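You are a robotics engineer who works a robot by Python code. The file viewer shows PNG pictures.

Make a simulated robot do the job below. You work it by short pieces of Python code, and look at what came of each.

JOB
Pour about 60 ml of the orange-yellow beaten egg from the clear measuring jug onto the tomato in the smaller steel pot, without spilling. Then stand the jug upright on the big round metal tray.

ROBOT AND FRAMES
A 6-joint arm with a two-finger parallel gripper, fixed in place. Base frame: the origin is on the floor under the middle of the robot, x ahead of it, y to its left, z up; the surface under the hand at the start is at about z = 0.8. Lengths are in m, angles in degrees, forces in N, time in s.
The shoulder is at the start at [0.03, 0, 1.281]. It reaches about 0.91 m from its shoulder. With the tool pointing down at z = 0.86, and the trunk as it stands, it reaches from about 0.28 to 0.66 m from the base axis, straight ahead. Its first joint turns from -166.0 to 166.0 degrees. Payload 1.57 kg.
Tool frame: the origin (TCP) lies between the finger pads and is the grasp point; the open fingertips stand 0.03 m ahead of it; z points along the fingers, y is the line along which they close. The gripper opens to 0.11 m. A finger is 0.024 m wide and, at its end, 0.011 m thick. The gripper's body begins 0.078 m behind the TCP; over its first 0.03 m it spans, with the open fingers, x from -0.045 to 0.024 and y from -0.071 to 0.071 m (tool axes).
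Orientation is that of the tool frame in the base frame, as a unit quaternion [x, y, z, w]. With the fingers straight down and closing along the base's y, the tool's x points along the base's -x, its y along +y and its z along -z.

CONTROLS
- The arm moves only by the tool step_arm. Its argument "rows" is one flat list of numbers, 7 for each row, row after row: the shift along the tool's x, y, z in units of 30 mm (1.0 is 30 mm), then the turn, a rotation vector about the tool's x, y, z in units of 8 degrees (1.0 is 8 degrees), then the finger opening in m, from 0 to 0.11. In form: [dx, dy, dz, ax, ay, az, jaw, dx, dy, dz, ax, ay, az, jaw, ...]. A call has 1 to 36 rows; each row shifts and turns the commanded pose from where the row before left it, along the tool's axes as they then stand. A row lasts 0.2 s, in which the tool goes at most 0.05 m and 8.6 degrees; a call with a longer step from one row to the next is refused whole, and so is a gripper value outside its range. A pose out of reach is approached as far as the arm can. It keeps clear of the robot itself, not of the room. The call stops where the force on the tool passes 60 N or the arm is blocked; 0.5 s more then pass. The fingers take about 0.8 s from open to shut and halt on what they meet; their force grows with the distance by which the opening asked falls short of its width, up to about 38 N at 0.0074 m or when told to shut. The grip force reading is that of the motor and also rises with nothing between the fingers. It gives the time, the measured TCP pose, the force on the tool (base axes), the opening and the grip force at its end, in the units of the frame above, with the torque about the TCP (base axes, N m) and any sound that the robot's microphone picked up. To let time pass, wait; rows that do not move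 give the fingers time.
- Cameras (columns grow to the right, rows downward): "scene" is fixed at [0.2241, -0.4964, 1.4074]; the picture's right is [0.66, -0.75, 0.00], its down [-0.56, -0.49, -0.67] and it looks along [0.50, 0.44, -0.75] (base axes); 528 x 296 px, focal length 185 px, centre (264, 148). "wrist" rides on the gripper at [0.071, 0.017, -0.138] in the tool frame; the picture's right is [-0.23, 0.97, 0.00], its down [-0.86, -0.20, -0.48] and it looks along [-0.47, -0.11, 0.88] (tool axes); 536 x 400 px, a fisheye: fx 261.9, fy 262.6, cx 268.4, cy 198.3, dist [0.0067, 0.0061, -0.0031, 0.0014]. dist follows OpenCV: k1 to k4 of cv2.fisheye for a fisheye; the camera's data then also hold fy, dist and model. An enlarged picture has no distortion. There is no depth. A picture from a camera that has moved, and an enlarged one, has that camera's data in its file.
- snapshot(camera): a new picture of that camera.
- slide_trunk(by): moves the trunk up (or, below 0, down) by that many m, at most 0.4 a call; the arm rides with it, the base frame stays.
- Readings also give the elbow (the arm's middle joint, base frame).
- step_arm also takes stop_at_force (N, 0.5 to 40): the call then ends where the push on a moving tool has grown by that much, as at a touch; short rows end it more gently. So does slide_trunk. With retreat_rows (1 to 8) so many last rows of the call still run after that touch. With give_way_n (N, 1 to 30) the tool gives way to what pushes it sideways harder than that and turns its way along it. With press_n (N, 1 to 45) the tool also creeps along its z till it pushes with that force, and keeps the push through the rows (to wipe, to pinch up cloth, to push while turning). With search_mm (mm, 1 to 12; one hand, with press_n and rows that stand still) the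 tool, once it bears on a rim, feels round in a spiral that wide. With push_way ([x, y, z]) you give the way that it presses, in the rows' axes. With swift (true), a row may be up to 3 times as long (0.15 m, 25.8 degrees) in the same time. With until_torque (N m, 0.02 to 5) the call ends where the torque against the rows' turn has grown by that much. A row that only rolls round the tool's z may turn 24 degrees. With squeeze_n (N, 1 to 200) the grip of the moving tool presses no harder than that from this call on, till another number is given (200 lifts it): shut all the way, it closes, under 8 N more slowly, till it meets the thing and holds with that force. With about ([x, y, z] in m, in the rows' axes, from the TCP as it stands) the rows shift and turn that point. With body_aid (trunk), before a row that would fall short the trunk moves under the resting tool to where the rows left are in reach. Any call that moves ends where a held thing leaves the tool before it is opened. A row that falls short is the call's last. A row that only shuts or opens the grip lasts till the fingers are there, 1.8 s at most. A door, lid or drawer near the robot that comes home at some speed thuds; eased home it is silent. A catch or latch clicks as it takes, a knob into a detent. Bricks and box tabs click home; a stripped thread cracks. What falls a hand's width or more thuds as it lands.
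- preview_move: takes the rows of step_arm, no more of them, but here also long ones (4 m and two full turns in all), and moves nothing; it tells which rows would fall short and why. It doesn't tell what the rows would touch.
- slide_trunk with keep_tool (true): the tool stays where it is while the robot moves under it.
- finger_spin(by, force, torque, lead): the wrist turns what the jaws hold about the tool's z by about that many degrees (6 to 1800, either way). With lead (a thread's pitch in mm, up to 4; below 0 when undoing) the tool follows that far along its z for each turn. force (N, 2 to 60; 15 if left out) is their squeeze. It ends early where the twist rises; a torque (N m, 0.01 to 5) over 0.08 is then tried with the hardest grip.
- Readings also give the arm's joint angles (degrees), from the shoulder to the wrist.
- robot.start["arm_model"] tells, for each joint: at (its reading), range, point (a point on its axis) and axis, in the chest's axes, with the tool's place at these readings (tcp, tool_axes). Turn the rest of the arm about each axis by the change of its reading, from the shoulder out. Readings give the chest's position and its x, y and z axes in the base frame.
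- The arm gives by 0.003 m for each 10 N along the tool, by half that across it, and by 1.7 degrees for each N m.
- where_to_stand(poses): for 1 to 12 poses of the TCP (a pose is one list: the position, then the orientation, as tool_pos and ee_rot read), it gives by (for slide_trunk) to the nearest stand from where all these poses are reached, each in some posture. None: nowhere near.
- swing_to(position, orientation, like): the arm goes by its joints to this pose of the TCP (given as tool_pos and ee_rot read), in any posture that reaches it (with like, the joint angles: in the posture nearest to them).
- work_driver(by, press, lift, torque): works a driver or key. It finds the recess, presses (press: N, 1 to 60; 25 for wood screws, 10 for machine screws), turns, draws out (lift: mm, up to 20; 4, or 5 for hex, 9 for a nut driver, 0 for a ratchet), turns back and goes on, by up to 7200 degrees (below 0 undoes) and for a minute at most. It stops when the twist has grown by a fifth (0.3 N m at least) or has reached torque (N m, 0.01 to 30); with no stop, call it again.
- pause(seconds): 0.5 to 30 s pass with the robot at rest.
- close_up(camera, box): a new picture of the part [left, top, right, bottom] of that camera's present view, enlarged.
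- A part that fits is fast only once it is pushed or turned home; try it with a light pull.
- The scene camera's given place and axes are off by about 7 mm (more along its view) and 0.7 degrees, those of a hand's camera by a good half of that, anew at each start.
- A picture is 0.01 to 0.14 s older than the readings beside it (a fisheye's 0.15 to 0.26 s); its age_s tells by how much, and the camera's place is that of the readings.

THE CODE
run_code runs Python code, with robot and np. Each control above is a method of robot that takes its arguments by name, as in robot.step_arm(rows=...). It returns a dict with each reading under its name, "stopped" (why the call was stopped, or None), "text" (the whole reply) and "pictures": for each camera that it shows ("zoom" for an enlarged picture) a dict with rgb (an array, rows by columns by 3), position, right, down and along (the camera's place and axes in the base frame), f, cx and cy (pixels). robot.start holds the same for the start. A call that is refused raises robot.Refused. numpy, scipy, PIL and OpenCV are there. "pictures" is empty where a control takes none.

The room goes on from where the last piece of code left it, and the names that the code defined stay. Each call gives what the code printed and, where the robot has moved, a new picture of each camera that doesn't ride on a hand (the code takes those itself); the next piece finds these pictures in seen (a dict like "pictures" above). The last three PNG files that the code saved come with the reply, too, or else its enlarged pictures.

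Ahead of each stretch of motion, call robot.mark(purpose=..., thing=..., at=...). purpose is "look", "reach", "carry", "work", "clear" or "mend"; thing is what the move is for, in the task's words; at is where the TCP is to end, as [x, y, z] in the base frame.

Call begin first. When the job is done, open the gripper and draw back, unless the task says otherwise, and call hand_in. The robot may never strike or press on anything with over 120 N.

Request:
begin()

```text
The code runs in /workdir/runs/start0.
clock: 0.0
tool_pos: [0.5396, 0.0446, 1.1625]
ee_rot: [0.0, 1.0, 0.0, 0.0]
wrist_force: [0.9, 0.1, -0.2]
moment: [-0.01, 0.01, -0.01]
finger_gap: 0.1099
finger_force: 0.1
joint angles: [-5.0, 34.5, 0.0, 87.6, -18.6, 68.0, -13.7]
elbow: [0.2519, 0.0192, 1.5428]
trunk travel left (down, up): [-0.274, 0.316]
chest position: [-0.0011, -0.0006, 1.2815]
chest axes: [[1.0, 0.0, 0.0], [0.0, 1.0, 0.0], [0.0, 0.0, 1.0]]
at 0 s; pictures: scene
```

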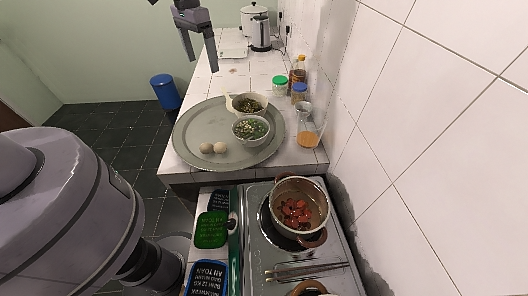

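```python
from PIL import Image
import json
print(robot.start.keys())
print(robot.start['arm_model'])
def save(p,name,scale=1):
    im=Image.fromarray(np.asarray(p['rgb']).astype('uint8'))
    if scale!=1: im=im.resize((int(im.width*scale),int(im.height*scale)),Image.LANCZOS)
    im.save(name)
def meta(p): return {k:v for k,v in p.items() if k!='rgb'}
s0=robot.snapshot(camera='scene')['pictures']['scene']; print(meta(s0))
w0=robot.snapshot(camera='wrist')['pictures']['wrist']; print(meta(w0))
z0=robot.close_up(camera='scene',box=[260,80,350,170])['pictures']['zoom']; print(meta(z0), z0['rgb'].shape)
save(s0,'s0.png',3);save(w0,'w0.png',2);save(z0,'z0.png')
```

```text
dict_keys(['stopped', 'text', 'clock', 'tool_pos', 'ee_rot', 'wrist_force', 'moment', 'finger_gap', 'finger_force', 'joint angles', 'elbow', 'trunk travel left (down, up)', 'chest position', 'chest axes', 'pictures', 'arm_model'])
{'at': [-4.97, 34.47, 0.0, 87.58, -18.65, 68.03, -13.68], 'range': [[-164.0, 164.0], [-84.0, 118.0], [0.0, 0.0], [2.0, 147.0], [-164.0, 164.0], [-164.0, 164.0], [-172.0, 172.0]], 'point': [[0.03, 0.0, -0.1619], [0.03, 0.0, 0.0], [0.088, 0.005, 0.0849], [0.2535, 0.0194, 0.2623], [0.3584, 0.0286, 0.2394], [0.5403, 0.0444, 0.1251], [0.5403, 0.0444, 0.0551]], 'axis': [[0.0, 0.0, -1.0], [-0.0866, 0.9962, 0.0], [0.0, 0.0, 0.0], [-0.0866, 0.9962, 0.0], [0.8444, 0.0734, -0.5307], [0.2049, 0.8414, -0.5001], [0.0, 0.0001, -1.0]], 'slides': [False, False, False, False, False, False, False], 'tcp': [0.5403, 0.0444, -0.1179], 'tool_axes': [[-1.0, 0.0, 0.0], [0.0, 1.0, 0.0001], [0.0, 0.0001, -1.0]]}
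{'position': array([ 0.2241, -0.4964,  1.4074]), 'right': array([ 0.6599, -0.7514,  0.    ]), 'down': array([-0.56  , -0.4918, -0.6667]), 'along': array([ 0.5009,  0.4399, -0.7453]), 'f': 184.7, 'cx': 264.0, 'cy': 148.0, 'age_s': 0.066}
{'position': array([0.4698, 0.0607, 1.3036]), 'right': array([0.2275, 0.9738, 0.0012]), 'down': array([ 0.8556, -0.2004,  0.4772]), 'along': array([ 0.465 , -0.1075, -0.8788]), 'f': 261.9, 'cx': 268.4, 'cy': 198.3, 'fy': 262.6, 'dist': array([ 0.0067,  0.0061, -0.0031,  0.0014]), 'model': 'fisheye', 'age_s': 0.176}
{'position': array([ 0.2241, -0.4964,  1.4074]), 'right': array([ 0.6599, -0.7514,  0.    ]), 'down': array([-0.56  , -0.4918, -0.6667]), 'along': array([ 0.5009,  0.4399, -0.7453]), 'f': 607.5, 'cx': 129.2, 'cy': 223.6, 'age_s': 0.066} (296, 528, 3)
at 0 s; pictures: s0.png, w0.png, z0.png
```

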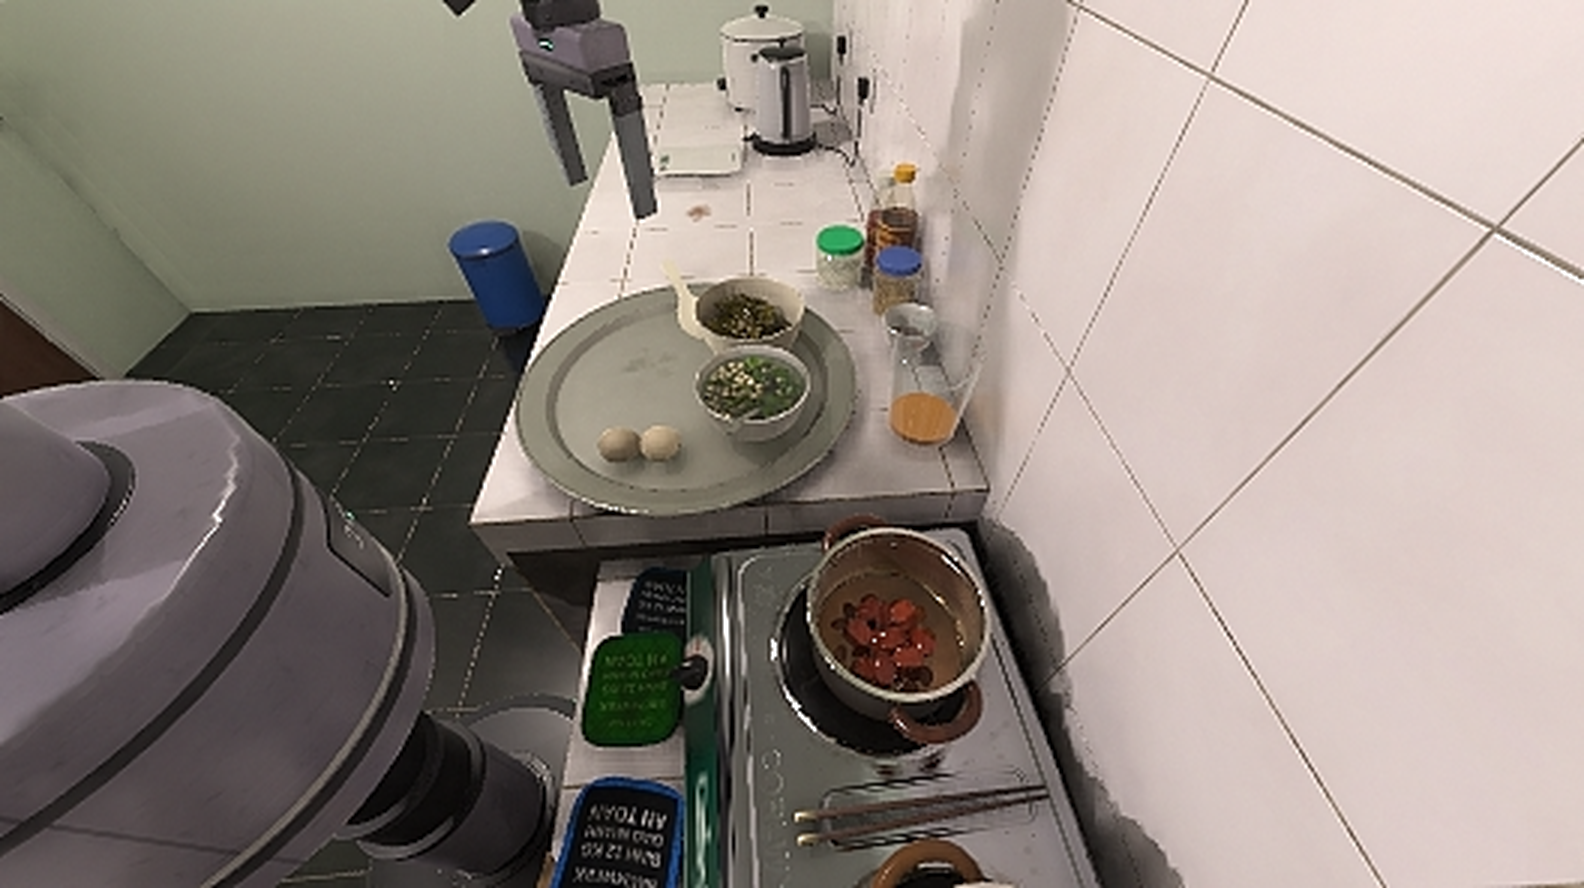

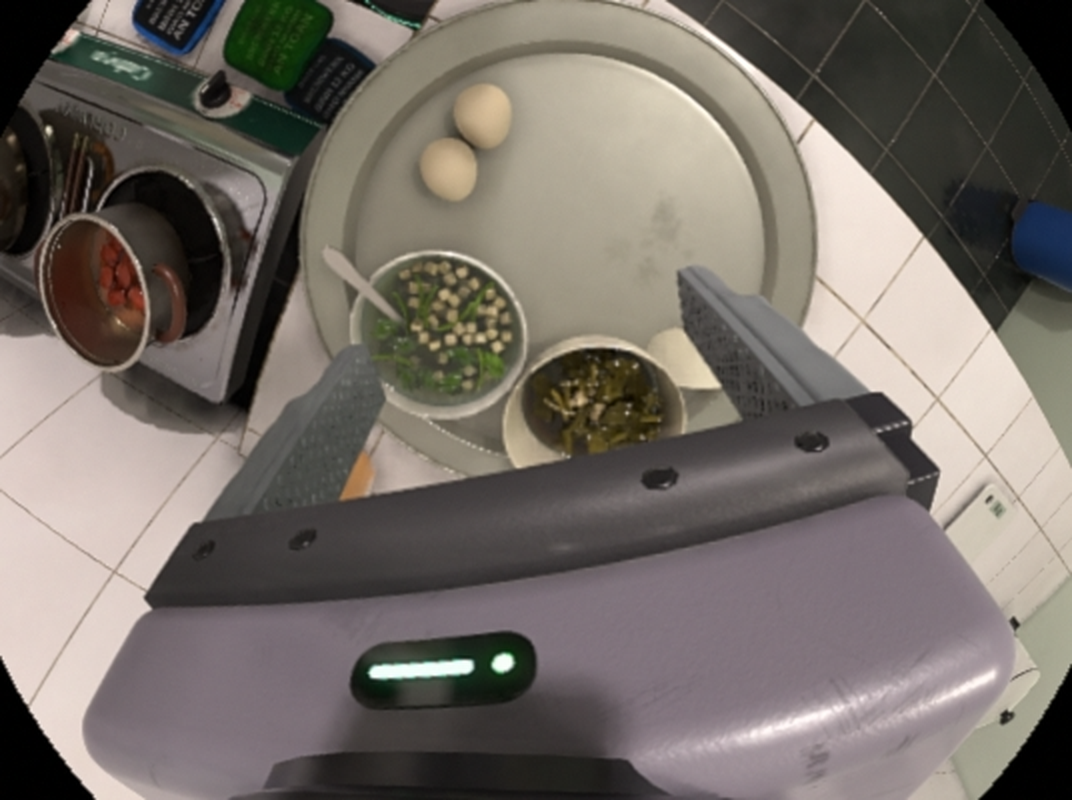

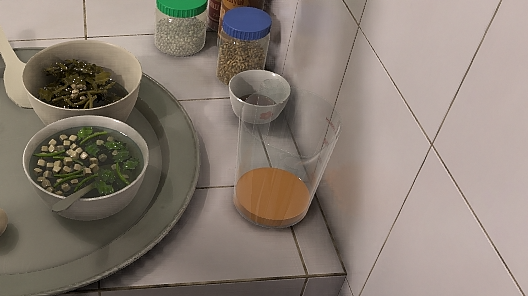

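```python
z1=robot.close_up(camera='scene',box=[285,104,335,154])['pictures']['zoom']; print(meta(z1), z1['rgb'].shape)
z2=robot.close_up(camera='scene',box=[260,168,340,252])['pictures']['zoom']; print(meta(z2))
z3=robot.close_up(camera='scene',box=[230,220,390,296])['pictures']['zoom']; print(meta(z3))
save(z1,'z1.png',3);save(z2,'z2.png',3);save(z3,'z3.png',2)
```

```text
{'position': array([ 0.2241, -0.4964,  1.4074]), 'right': array([ 0.6599, -0.7514,  0.    ]), 'down': array([-0.56  , -0.4918, -0.6667]), 'along': array([ 0.5009,  0.4399, -0.7453]), 'f': 1093.6, 'cx': -8.3, 'cy': 260.5, 'age_s': 0.066} (296, 528, 3)
{'position': array([ 0.2241, -0.4964,  1.4074]), 'right': array([ 0.6599, -0.7514,  0.    ]), 'down': array([-0.56  , -0.4918, -0.6667]), 'along': array([ 0.5009,  0.4399, -0.7453]), 'f': 650.9, 'cx': 137.1, 'cy': -70.5, 'age_s': 0.066}
{'position': array([ 0.2241, -0.4964,  1.4074]), 'right': array([ 0.6599, -0.7514,  0.    ]), 'down': array([-0.56  , -0.4918, -0.6667]), 'along': array([ 0.5009,  0.4399, -0.7453]), 'f': 609.6, 'cx': 112.2, 'cy': -192.4, 'age_s': 0.066}
at 0 s; pictures: z1.png, z2.png, z3.png
```

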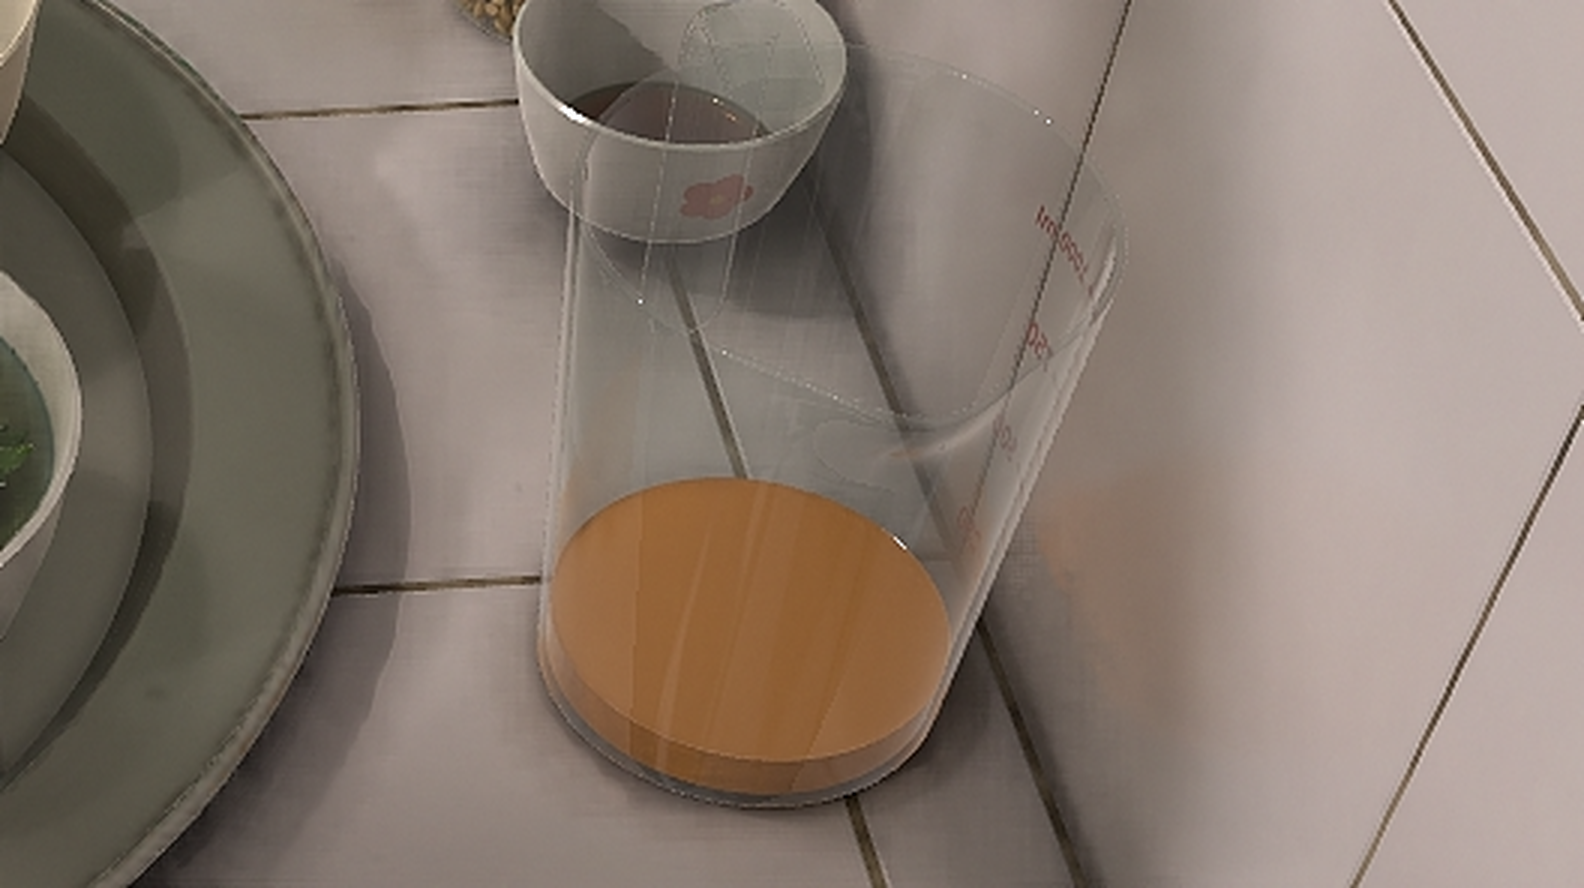

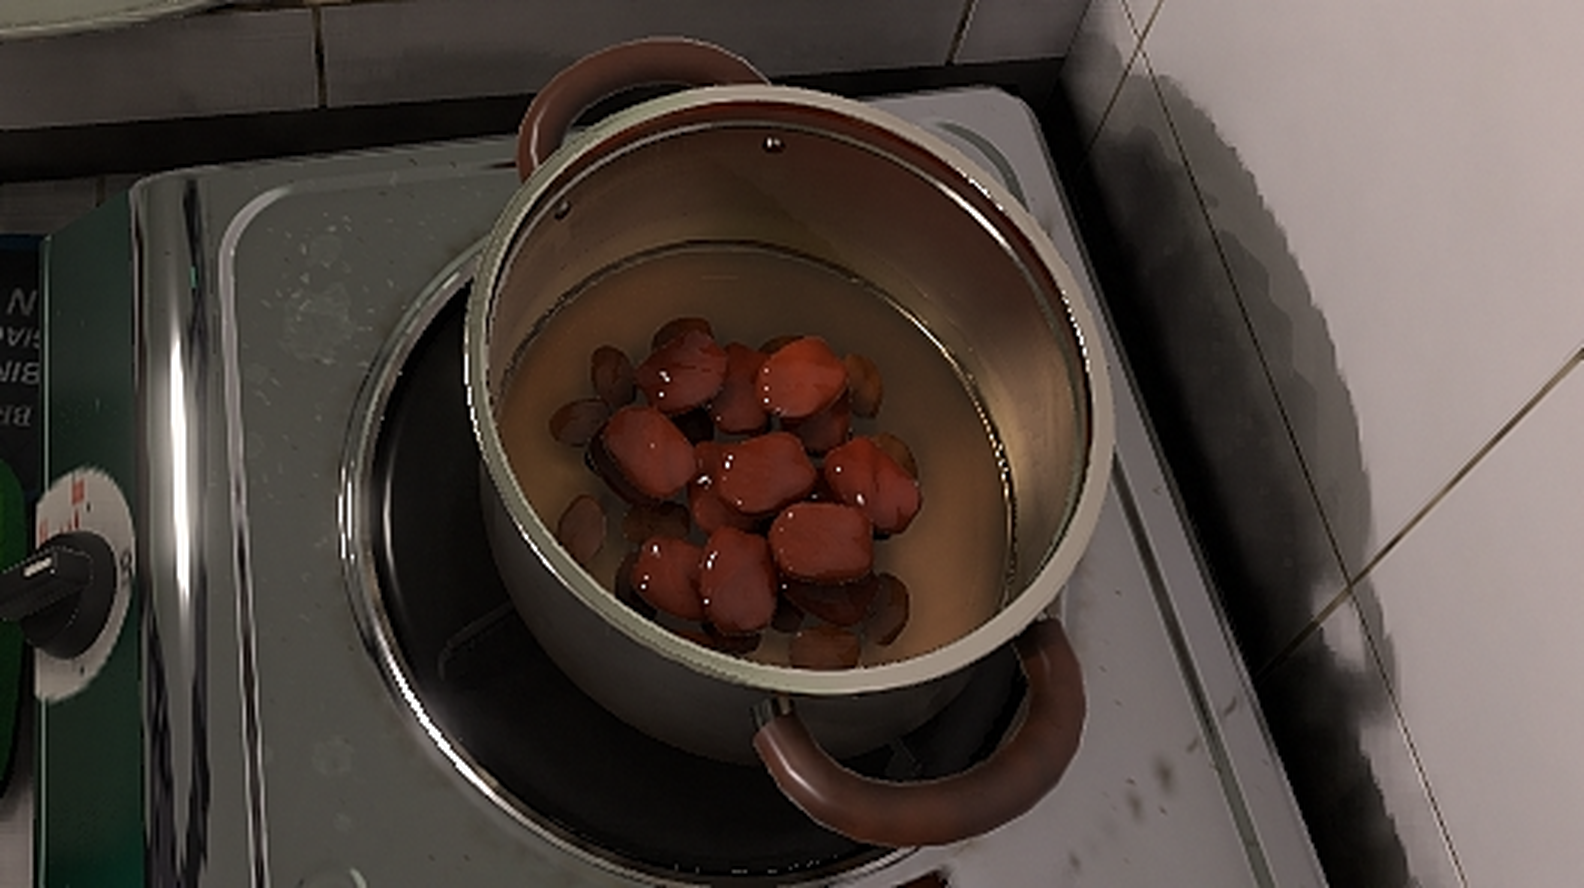

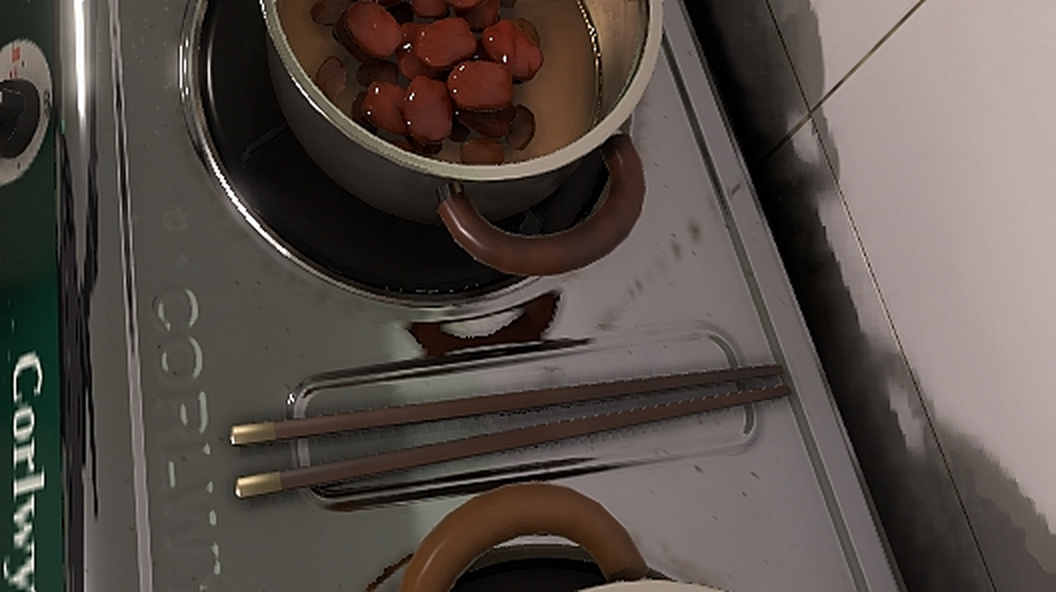

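```python
import cv2
from scipy.spatial.transform import Rotation as Rot
from scipy.optimize import least_squares
def ray(p,u,v):
    if p.get('model')=='fisheye':
        K=np.array([[p['f'],0,p['cx']],[0,p['fy'],p['cy']],[0,0,1.]])
        xd=(u-p['cx'])/p['f']; yd=(v-p['cy'])/p['fy']; rd=np.hypot(xd,yd); th=rd
        k=p['dist']
        for _ in range(20): th=rd/(1+k[0]*th**2+k[1]*th**4+k[2]*th**6+k[3]*th**8)
        d=np.sin(th)*(xd*p['right']+yd*p['down'])/max(rd,1e-9)+np.cos(th)*p['along']
    else:
        d=(u-p['cx'])/p['f']*np.array(p['right'])+(v-p['cy'])/p['f']*np.array(p['down'])+np.array(p['along'])
    return np.array(p['position']),d/np.linalg.norm(d)
def atz(p,u,v,z):
    o,d=ray(p,u,v); return o+d*(z-o[2])/d[2]
def proj(p,X):
    X=np.atleast_2d(X)-p['position']
    x=X@p['right'];y=X@p['down'];z=X@p['along']
    if p.get('model')=='fisheye':
        r=np.hypot(x,y);th=np.arctan2(r,z);k=p['dist']
        td=th*(1+k[0]*th**2+k[1]*th**4+k[2]*th**6+k[3]*th**8)
        return np.stack([p['cx']+p['f']*td*x/r,p['cy']+p['fy']*td*y/r],1)
    return np.stack([p['cx']+p['f']*x/z,p['cy']+p['f']*y/z],1)
def tri(*obs):
    A=np.zeros((3,3));b=np.zeros(3);rs=[]
    for p,u,v in obs:
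        o,d=ray(p,u,v);M=np.eye(3)-np.outer(d,d);A+=M;b+=M@o;rs.append((o,M))
    X=np.linalg.solve(A,b)
    return X,[round(float(np.linalg.norm(M@(X-o))),4) for o,M in rs]
np.set_printoptions(precision=4,suppress=True)
print('egg1',tri((s0,619/3,444/3),(w0,483/2,116/2)))
print('egg2',tri((s0,660/3,443/3),(w0,449/2,168/2)))
print('knob',tri((s0,692/3,671/3),(w0,215/2,90/2)))
def zoom(cam,box,n=1):
    ps=[robot.close_up(camera=cam,box=box)['pictures']['zoom'] for _ in range(n)]
    p=dict(ps[0]); p['rgb']=np.mean([q['rgb'] for q in ps],0); return p
def enh(p,name,scale=3,clip=4):
    im=cv2.resize(np.asarray(p['rgb']).astype('uint8'),None,fx=scale,fy=scale,interpolation=cv2.INTER_CUBIC)
    lab=cv2.cvtColor(im,cv2.COLOR_RGB2LAB); lab[...,0]=cv2.createCLAHE(clip,(6,6)).apply(lab[...,0])
    im=cv2.cvtColor(lab,cv2.COLOR_LAB2RGB); Image.fromarray(im).save(name); return im
z4=zoom('scene',[285,100,335,150]); print(meta(z4))
enh(z4,'z4.png')
w1=zoom('wrist',[0,80,130,210]);save(w1,'w1.png',2);print(meta(w1))
w2=zoom('wrist',[100,170,240,290]);save(w2,'w2.png',2);print(meta(w2))
```

```text
egg1 (array([0.4459, 0.0194, 0.8391]), [0.0034, 0.0034])
egg2 (array([ 0.4834, -0.021 ,  0.8384]), [0.0044, 0.0044])
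knob (array([ 0.3136, -0.2596,  0.7703]), [0.0065, 0.0065])
{'position': array([ 0.2241, -0.4964,  1.4074]), 'right': array([ 0.6599, -0.7514,  0.    ]), 'down': array([-0.56  , -0.4918, -0.6667]), 'along': array([ 0.5009,  0.4399, -0.7453]), 'f': 1093.6, 'cx': -8.3, 'cy': 284.2, 'age_s': 0.066}
{'position': array([0.4698, 0.0607, 1.3036]), 'right': array([0.2275, 0.9738, 0.0012]), 'down': array([ 0.8556, -0.2004,  0.4772]), 'along': array([ 0.465 , -0.1075, -0.8788]), 'f': 435.7, 'cx': 789.8, 'cy': 426.3, 'age_s': 0.176}
{'position': array([0.4698, 0.0607, 1.3036]), 'right': array([0.2275, 0.9738, 0.0012]), 'down': array([ 0.8556, -0.2004,  0.4772]), 'along': array([ 0.465 , -0.1075, -0.8788]), 'f': 794.8, 'cx': 622.6, 'cy': 148.6, 'age_s': 0.176}
at 0 s; pictures: z4.png, w1.png, w2.png
```

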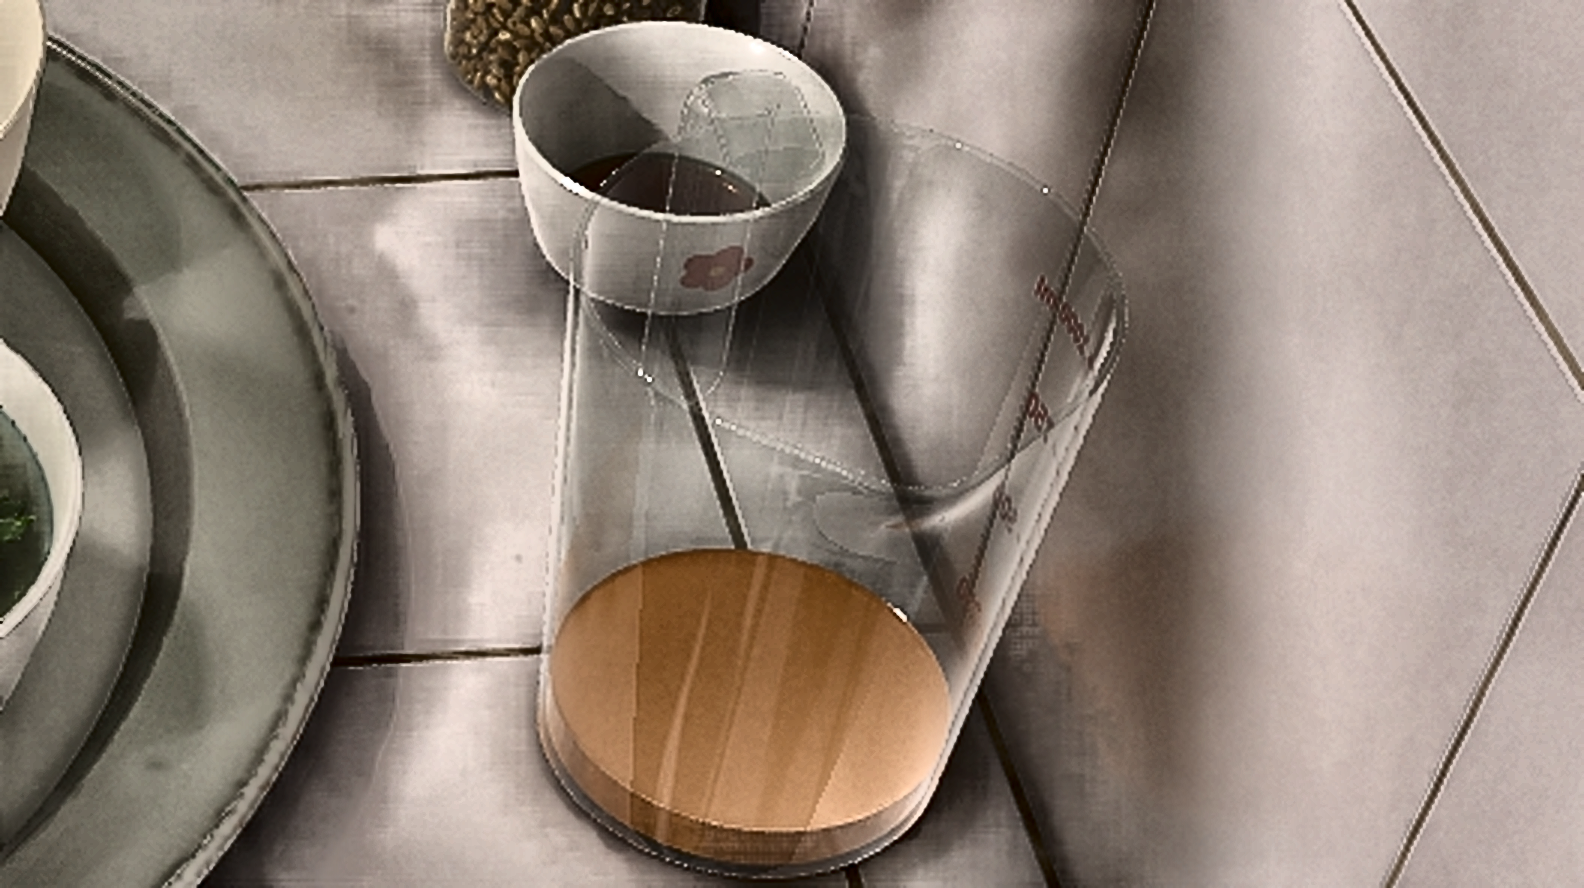

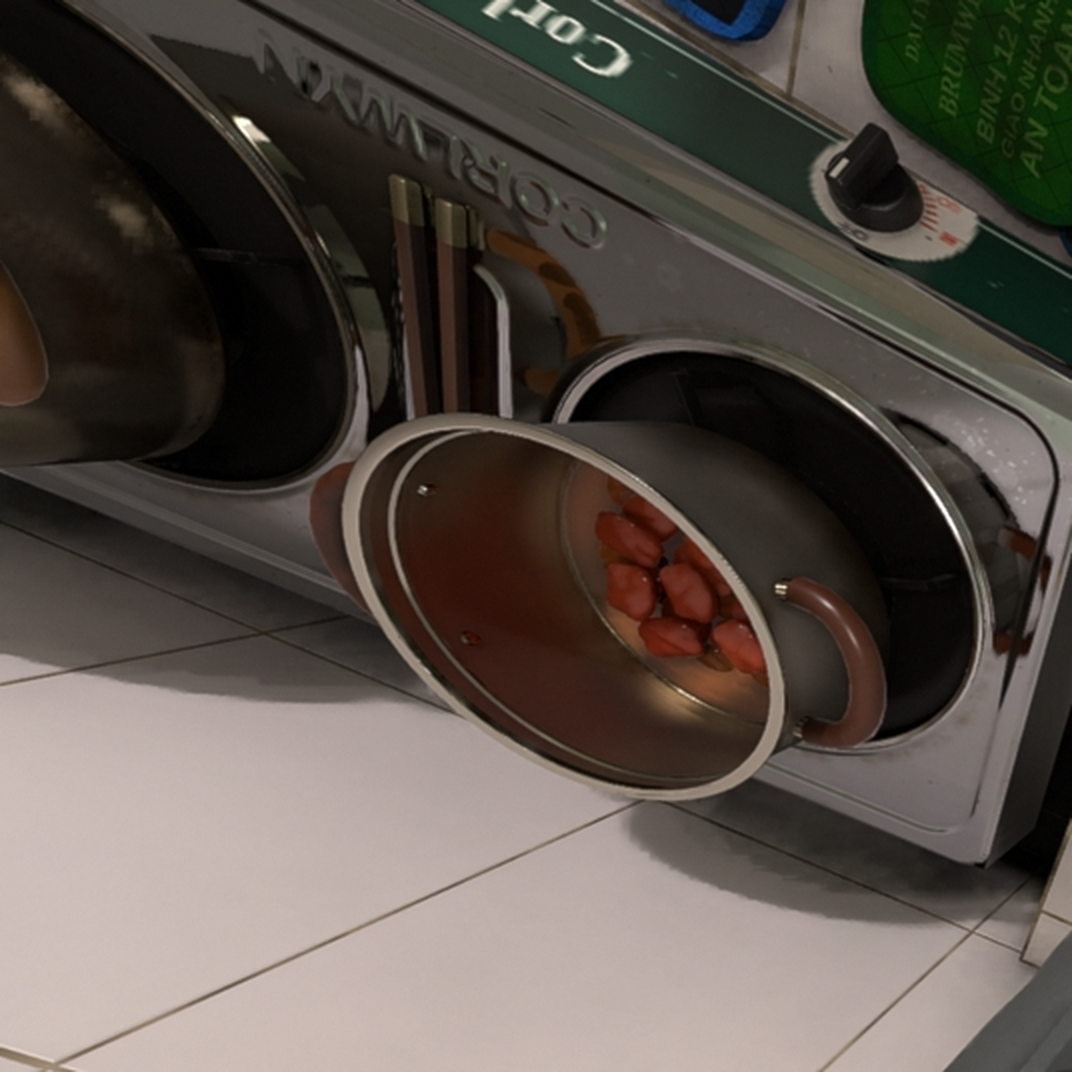

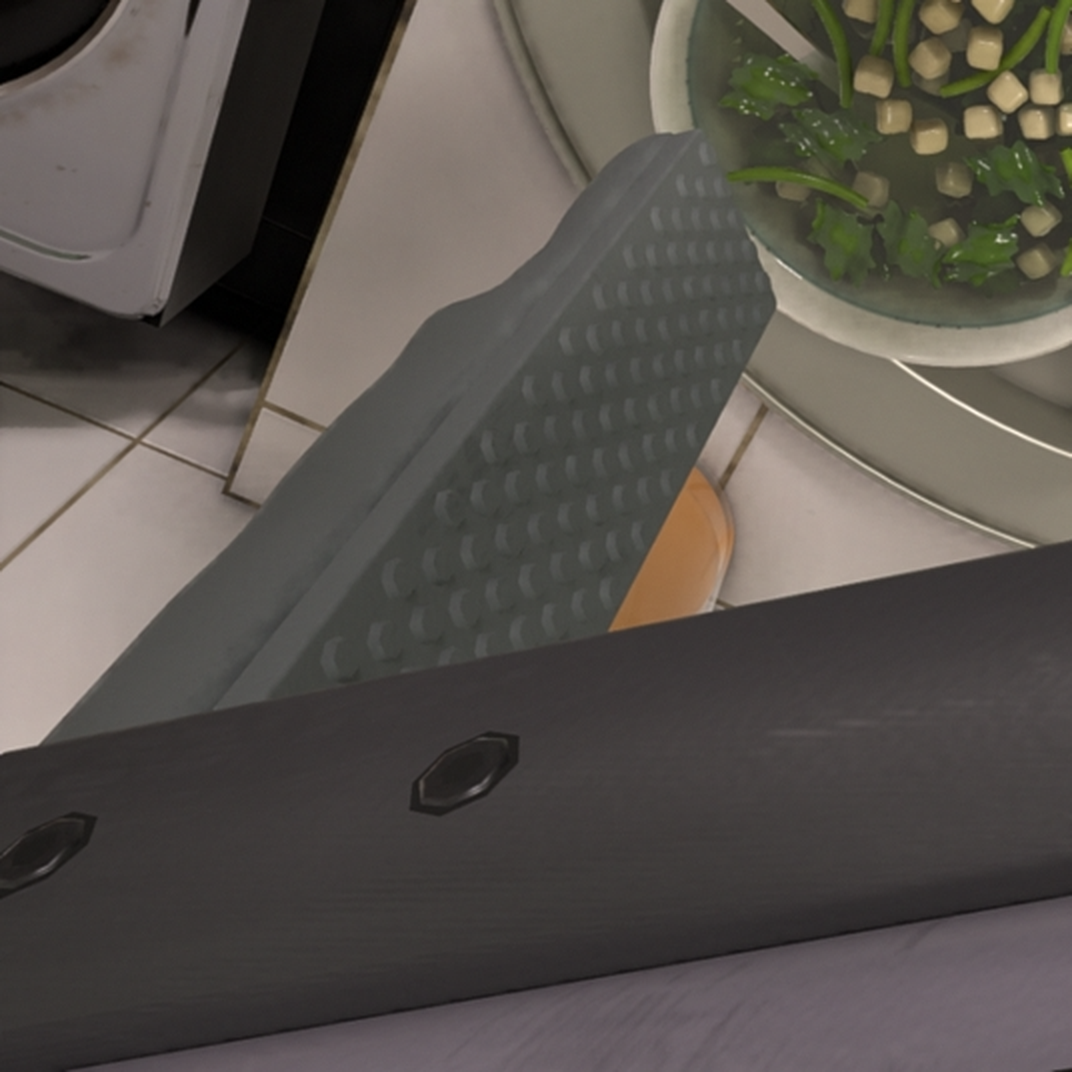

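```python
z5=zoom('scene',[255,135,345,185]);save(z5,'z5.png',3)
z6=zoom('scene',[160,0,250,80]);save(z6,'z6.png',3)
z7=zoom('scene',[150,70,300,180]);save(z7,'z7.png',3)
```

```text
at 0 s; pictures: z5.png, z6.png, z7.png
```

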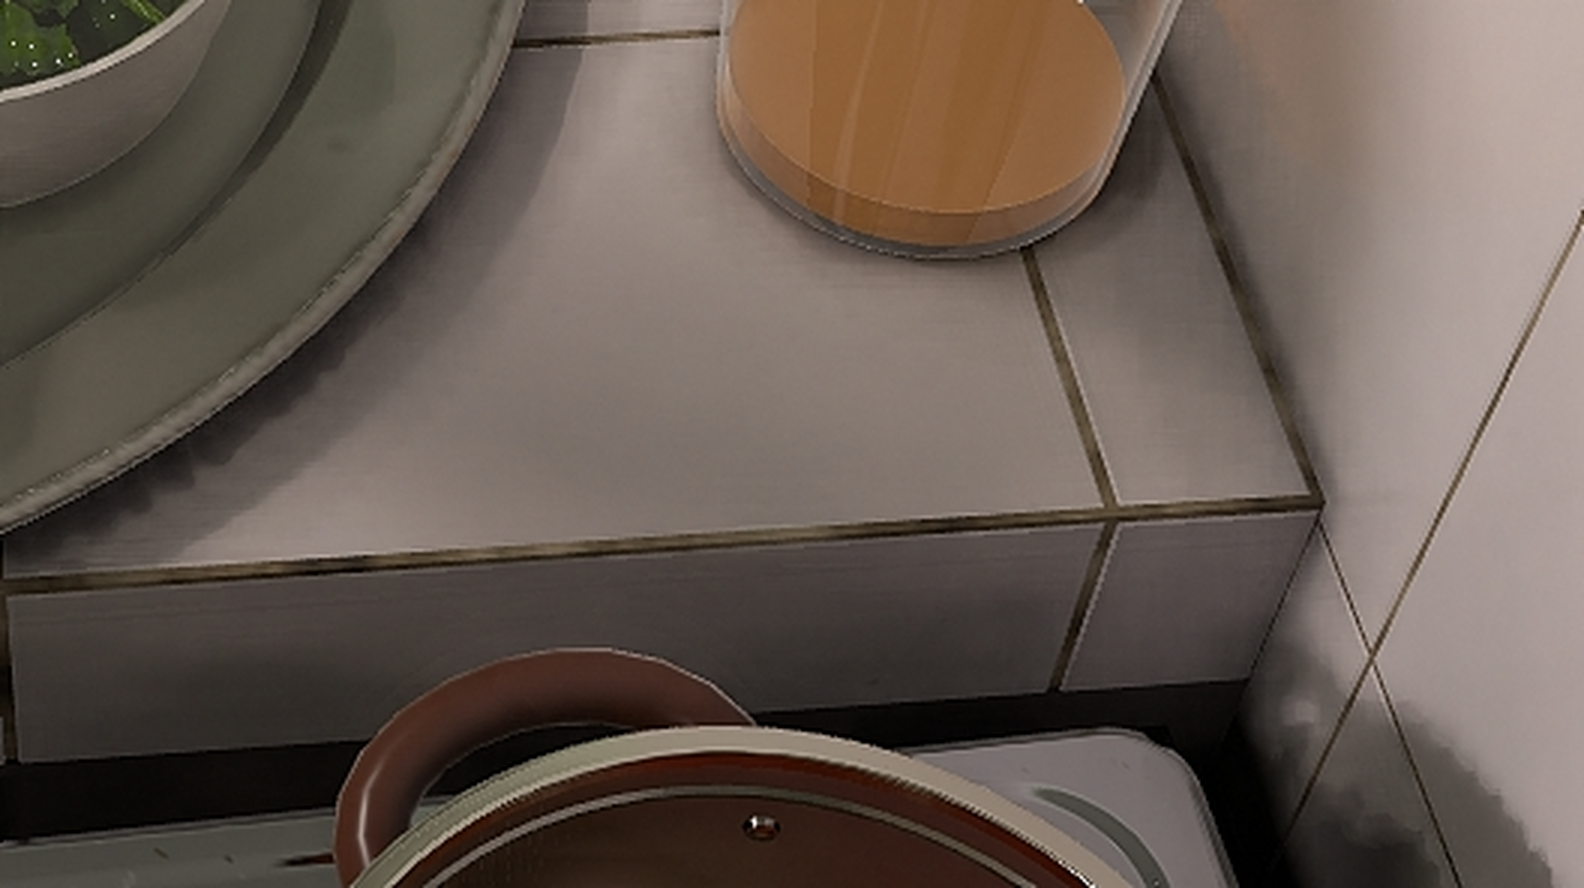

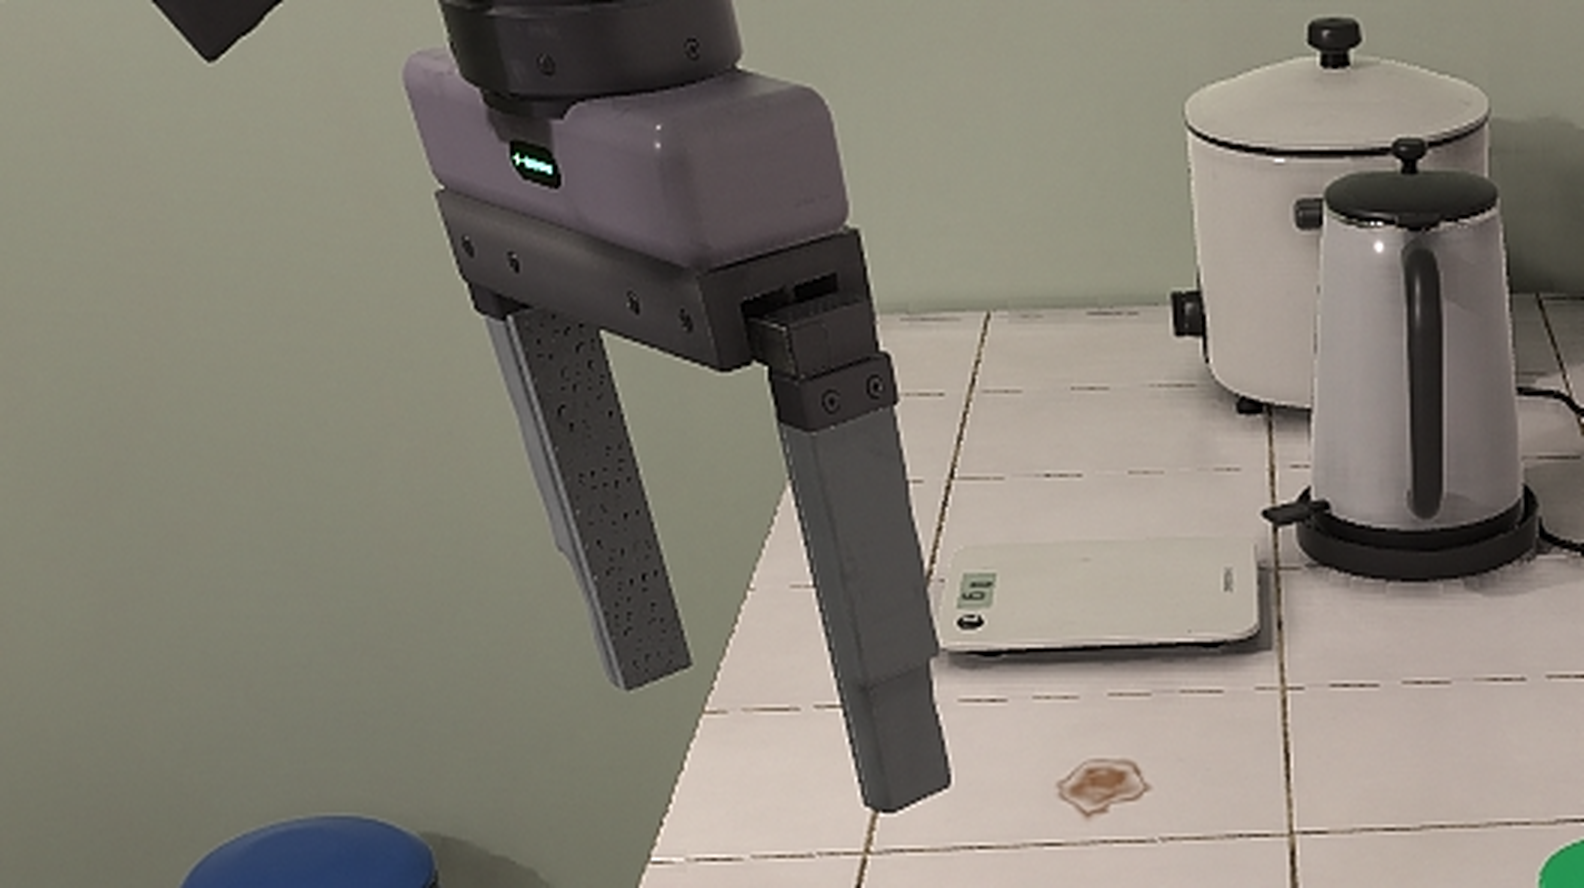

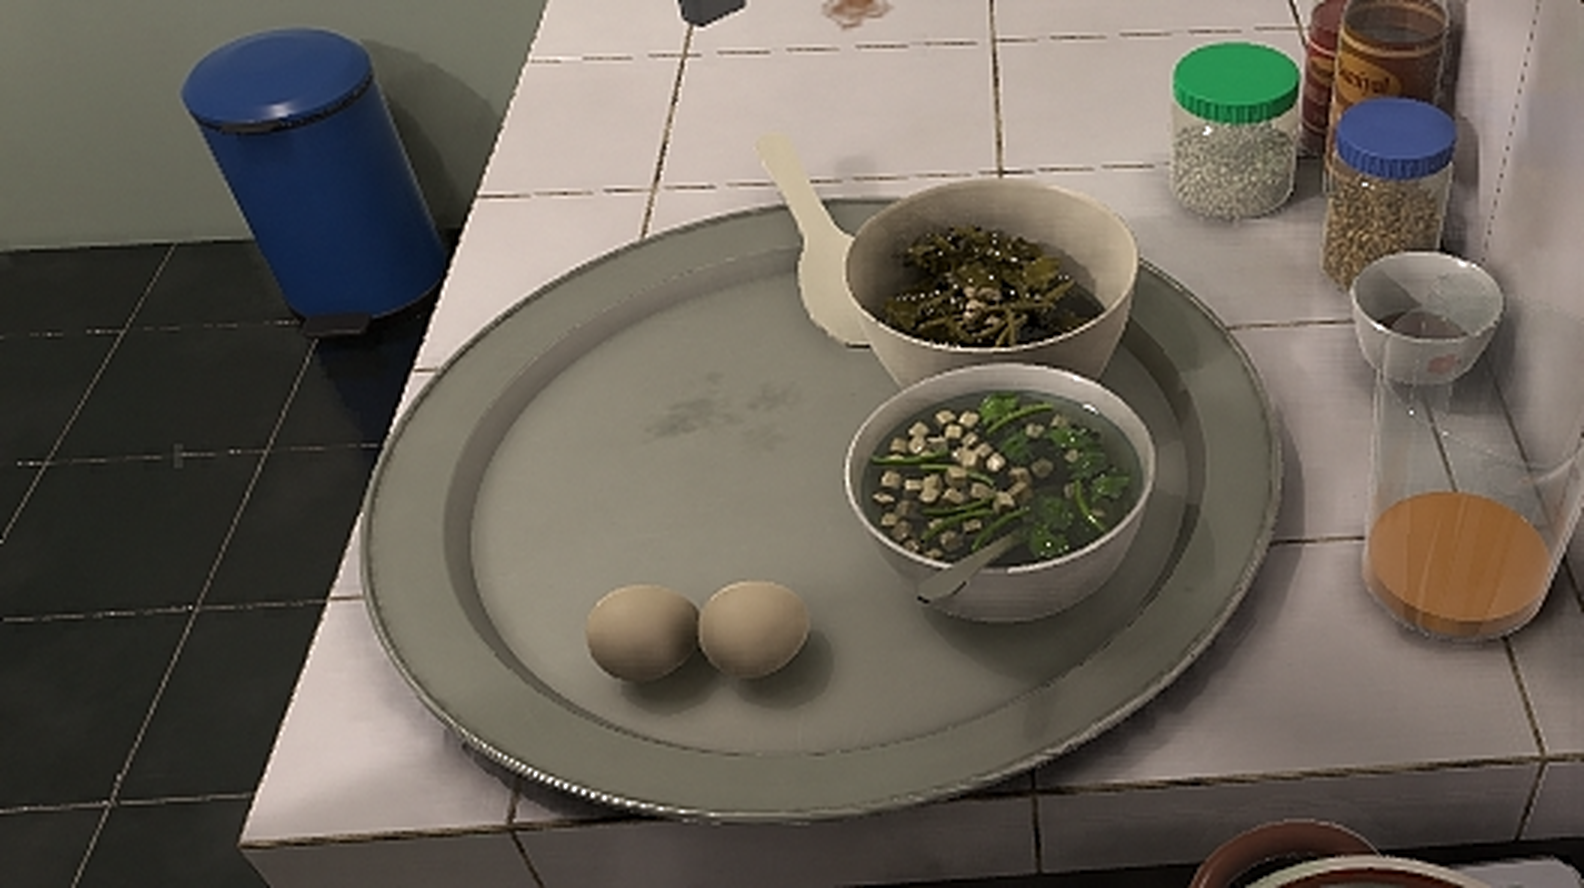

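```python
w3=zoom('wrist',[150,0,420,240]);save(w3,'w3.png',2.5)
w4=zoom('wrist',[370,30,520,280]);save(w4,'w4.png',2.5)
z8=zoom('scene',[180,40,300,110]);save(z8,'z8.png',3)
```

```text
at 0 s; pictures: w3.png, w4.png, z8.png
```

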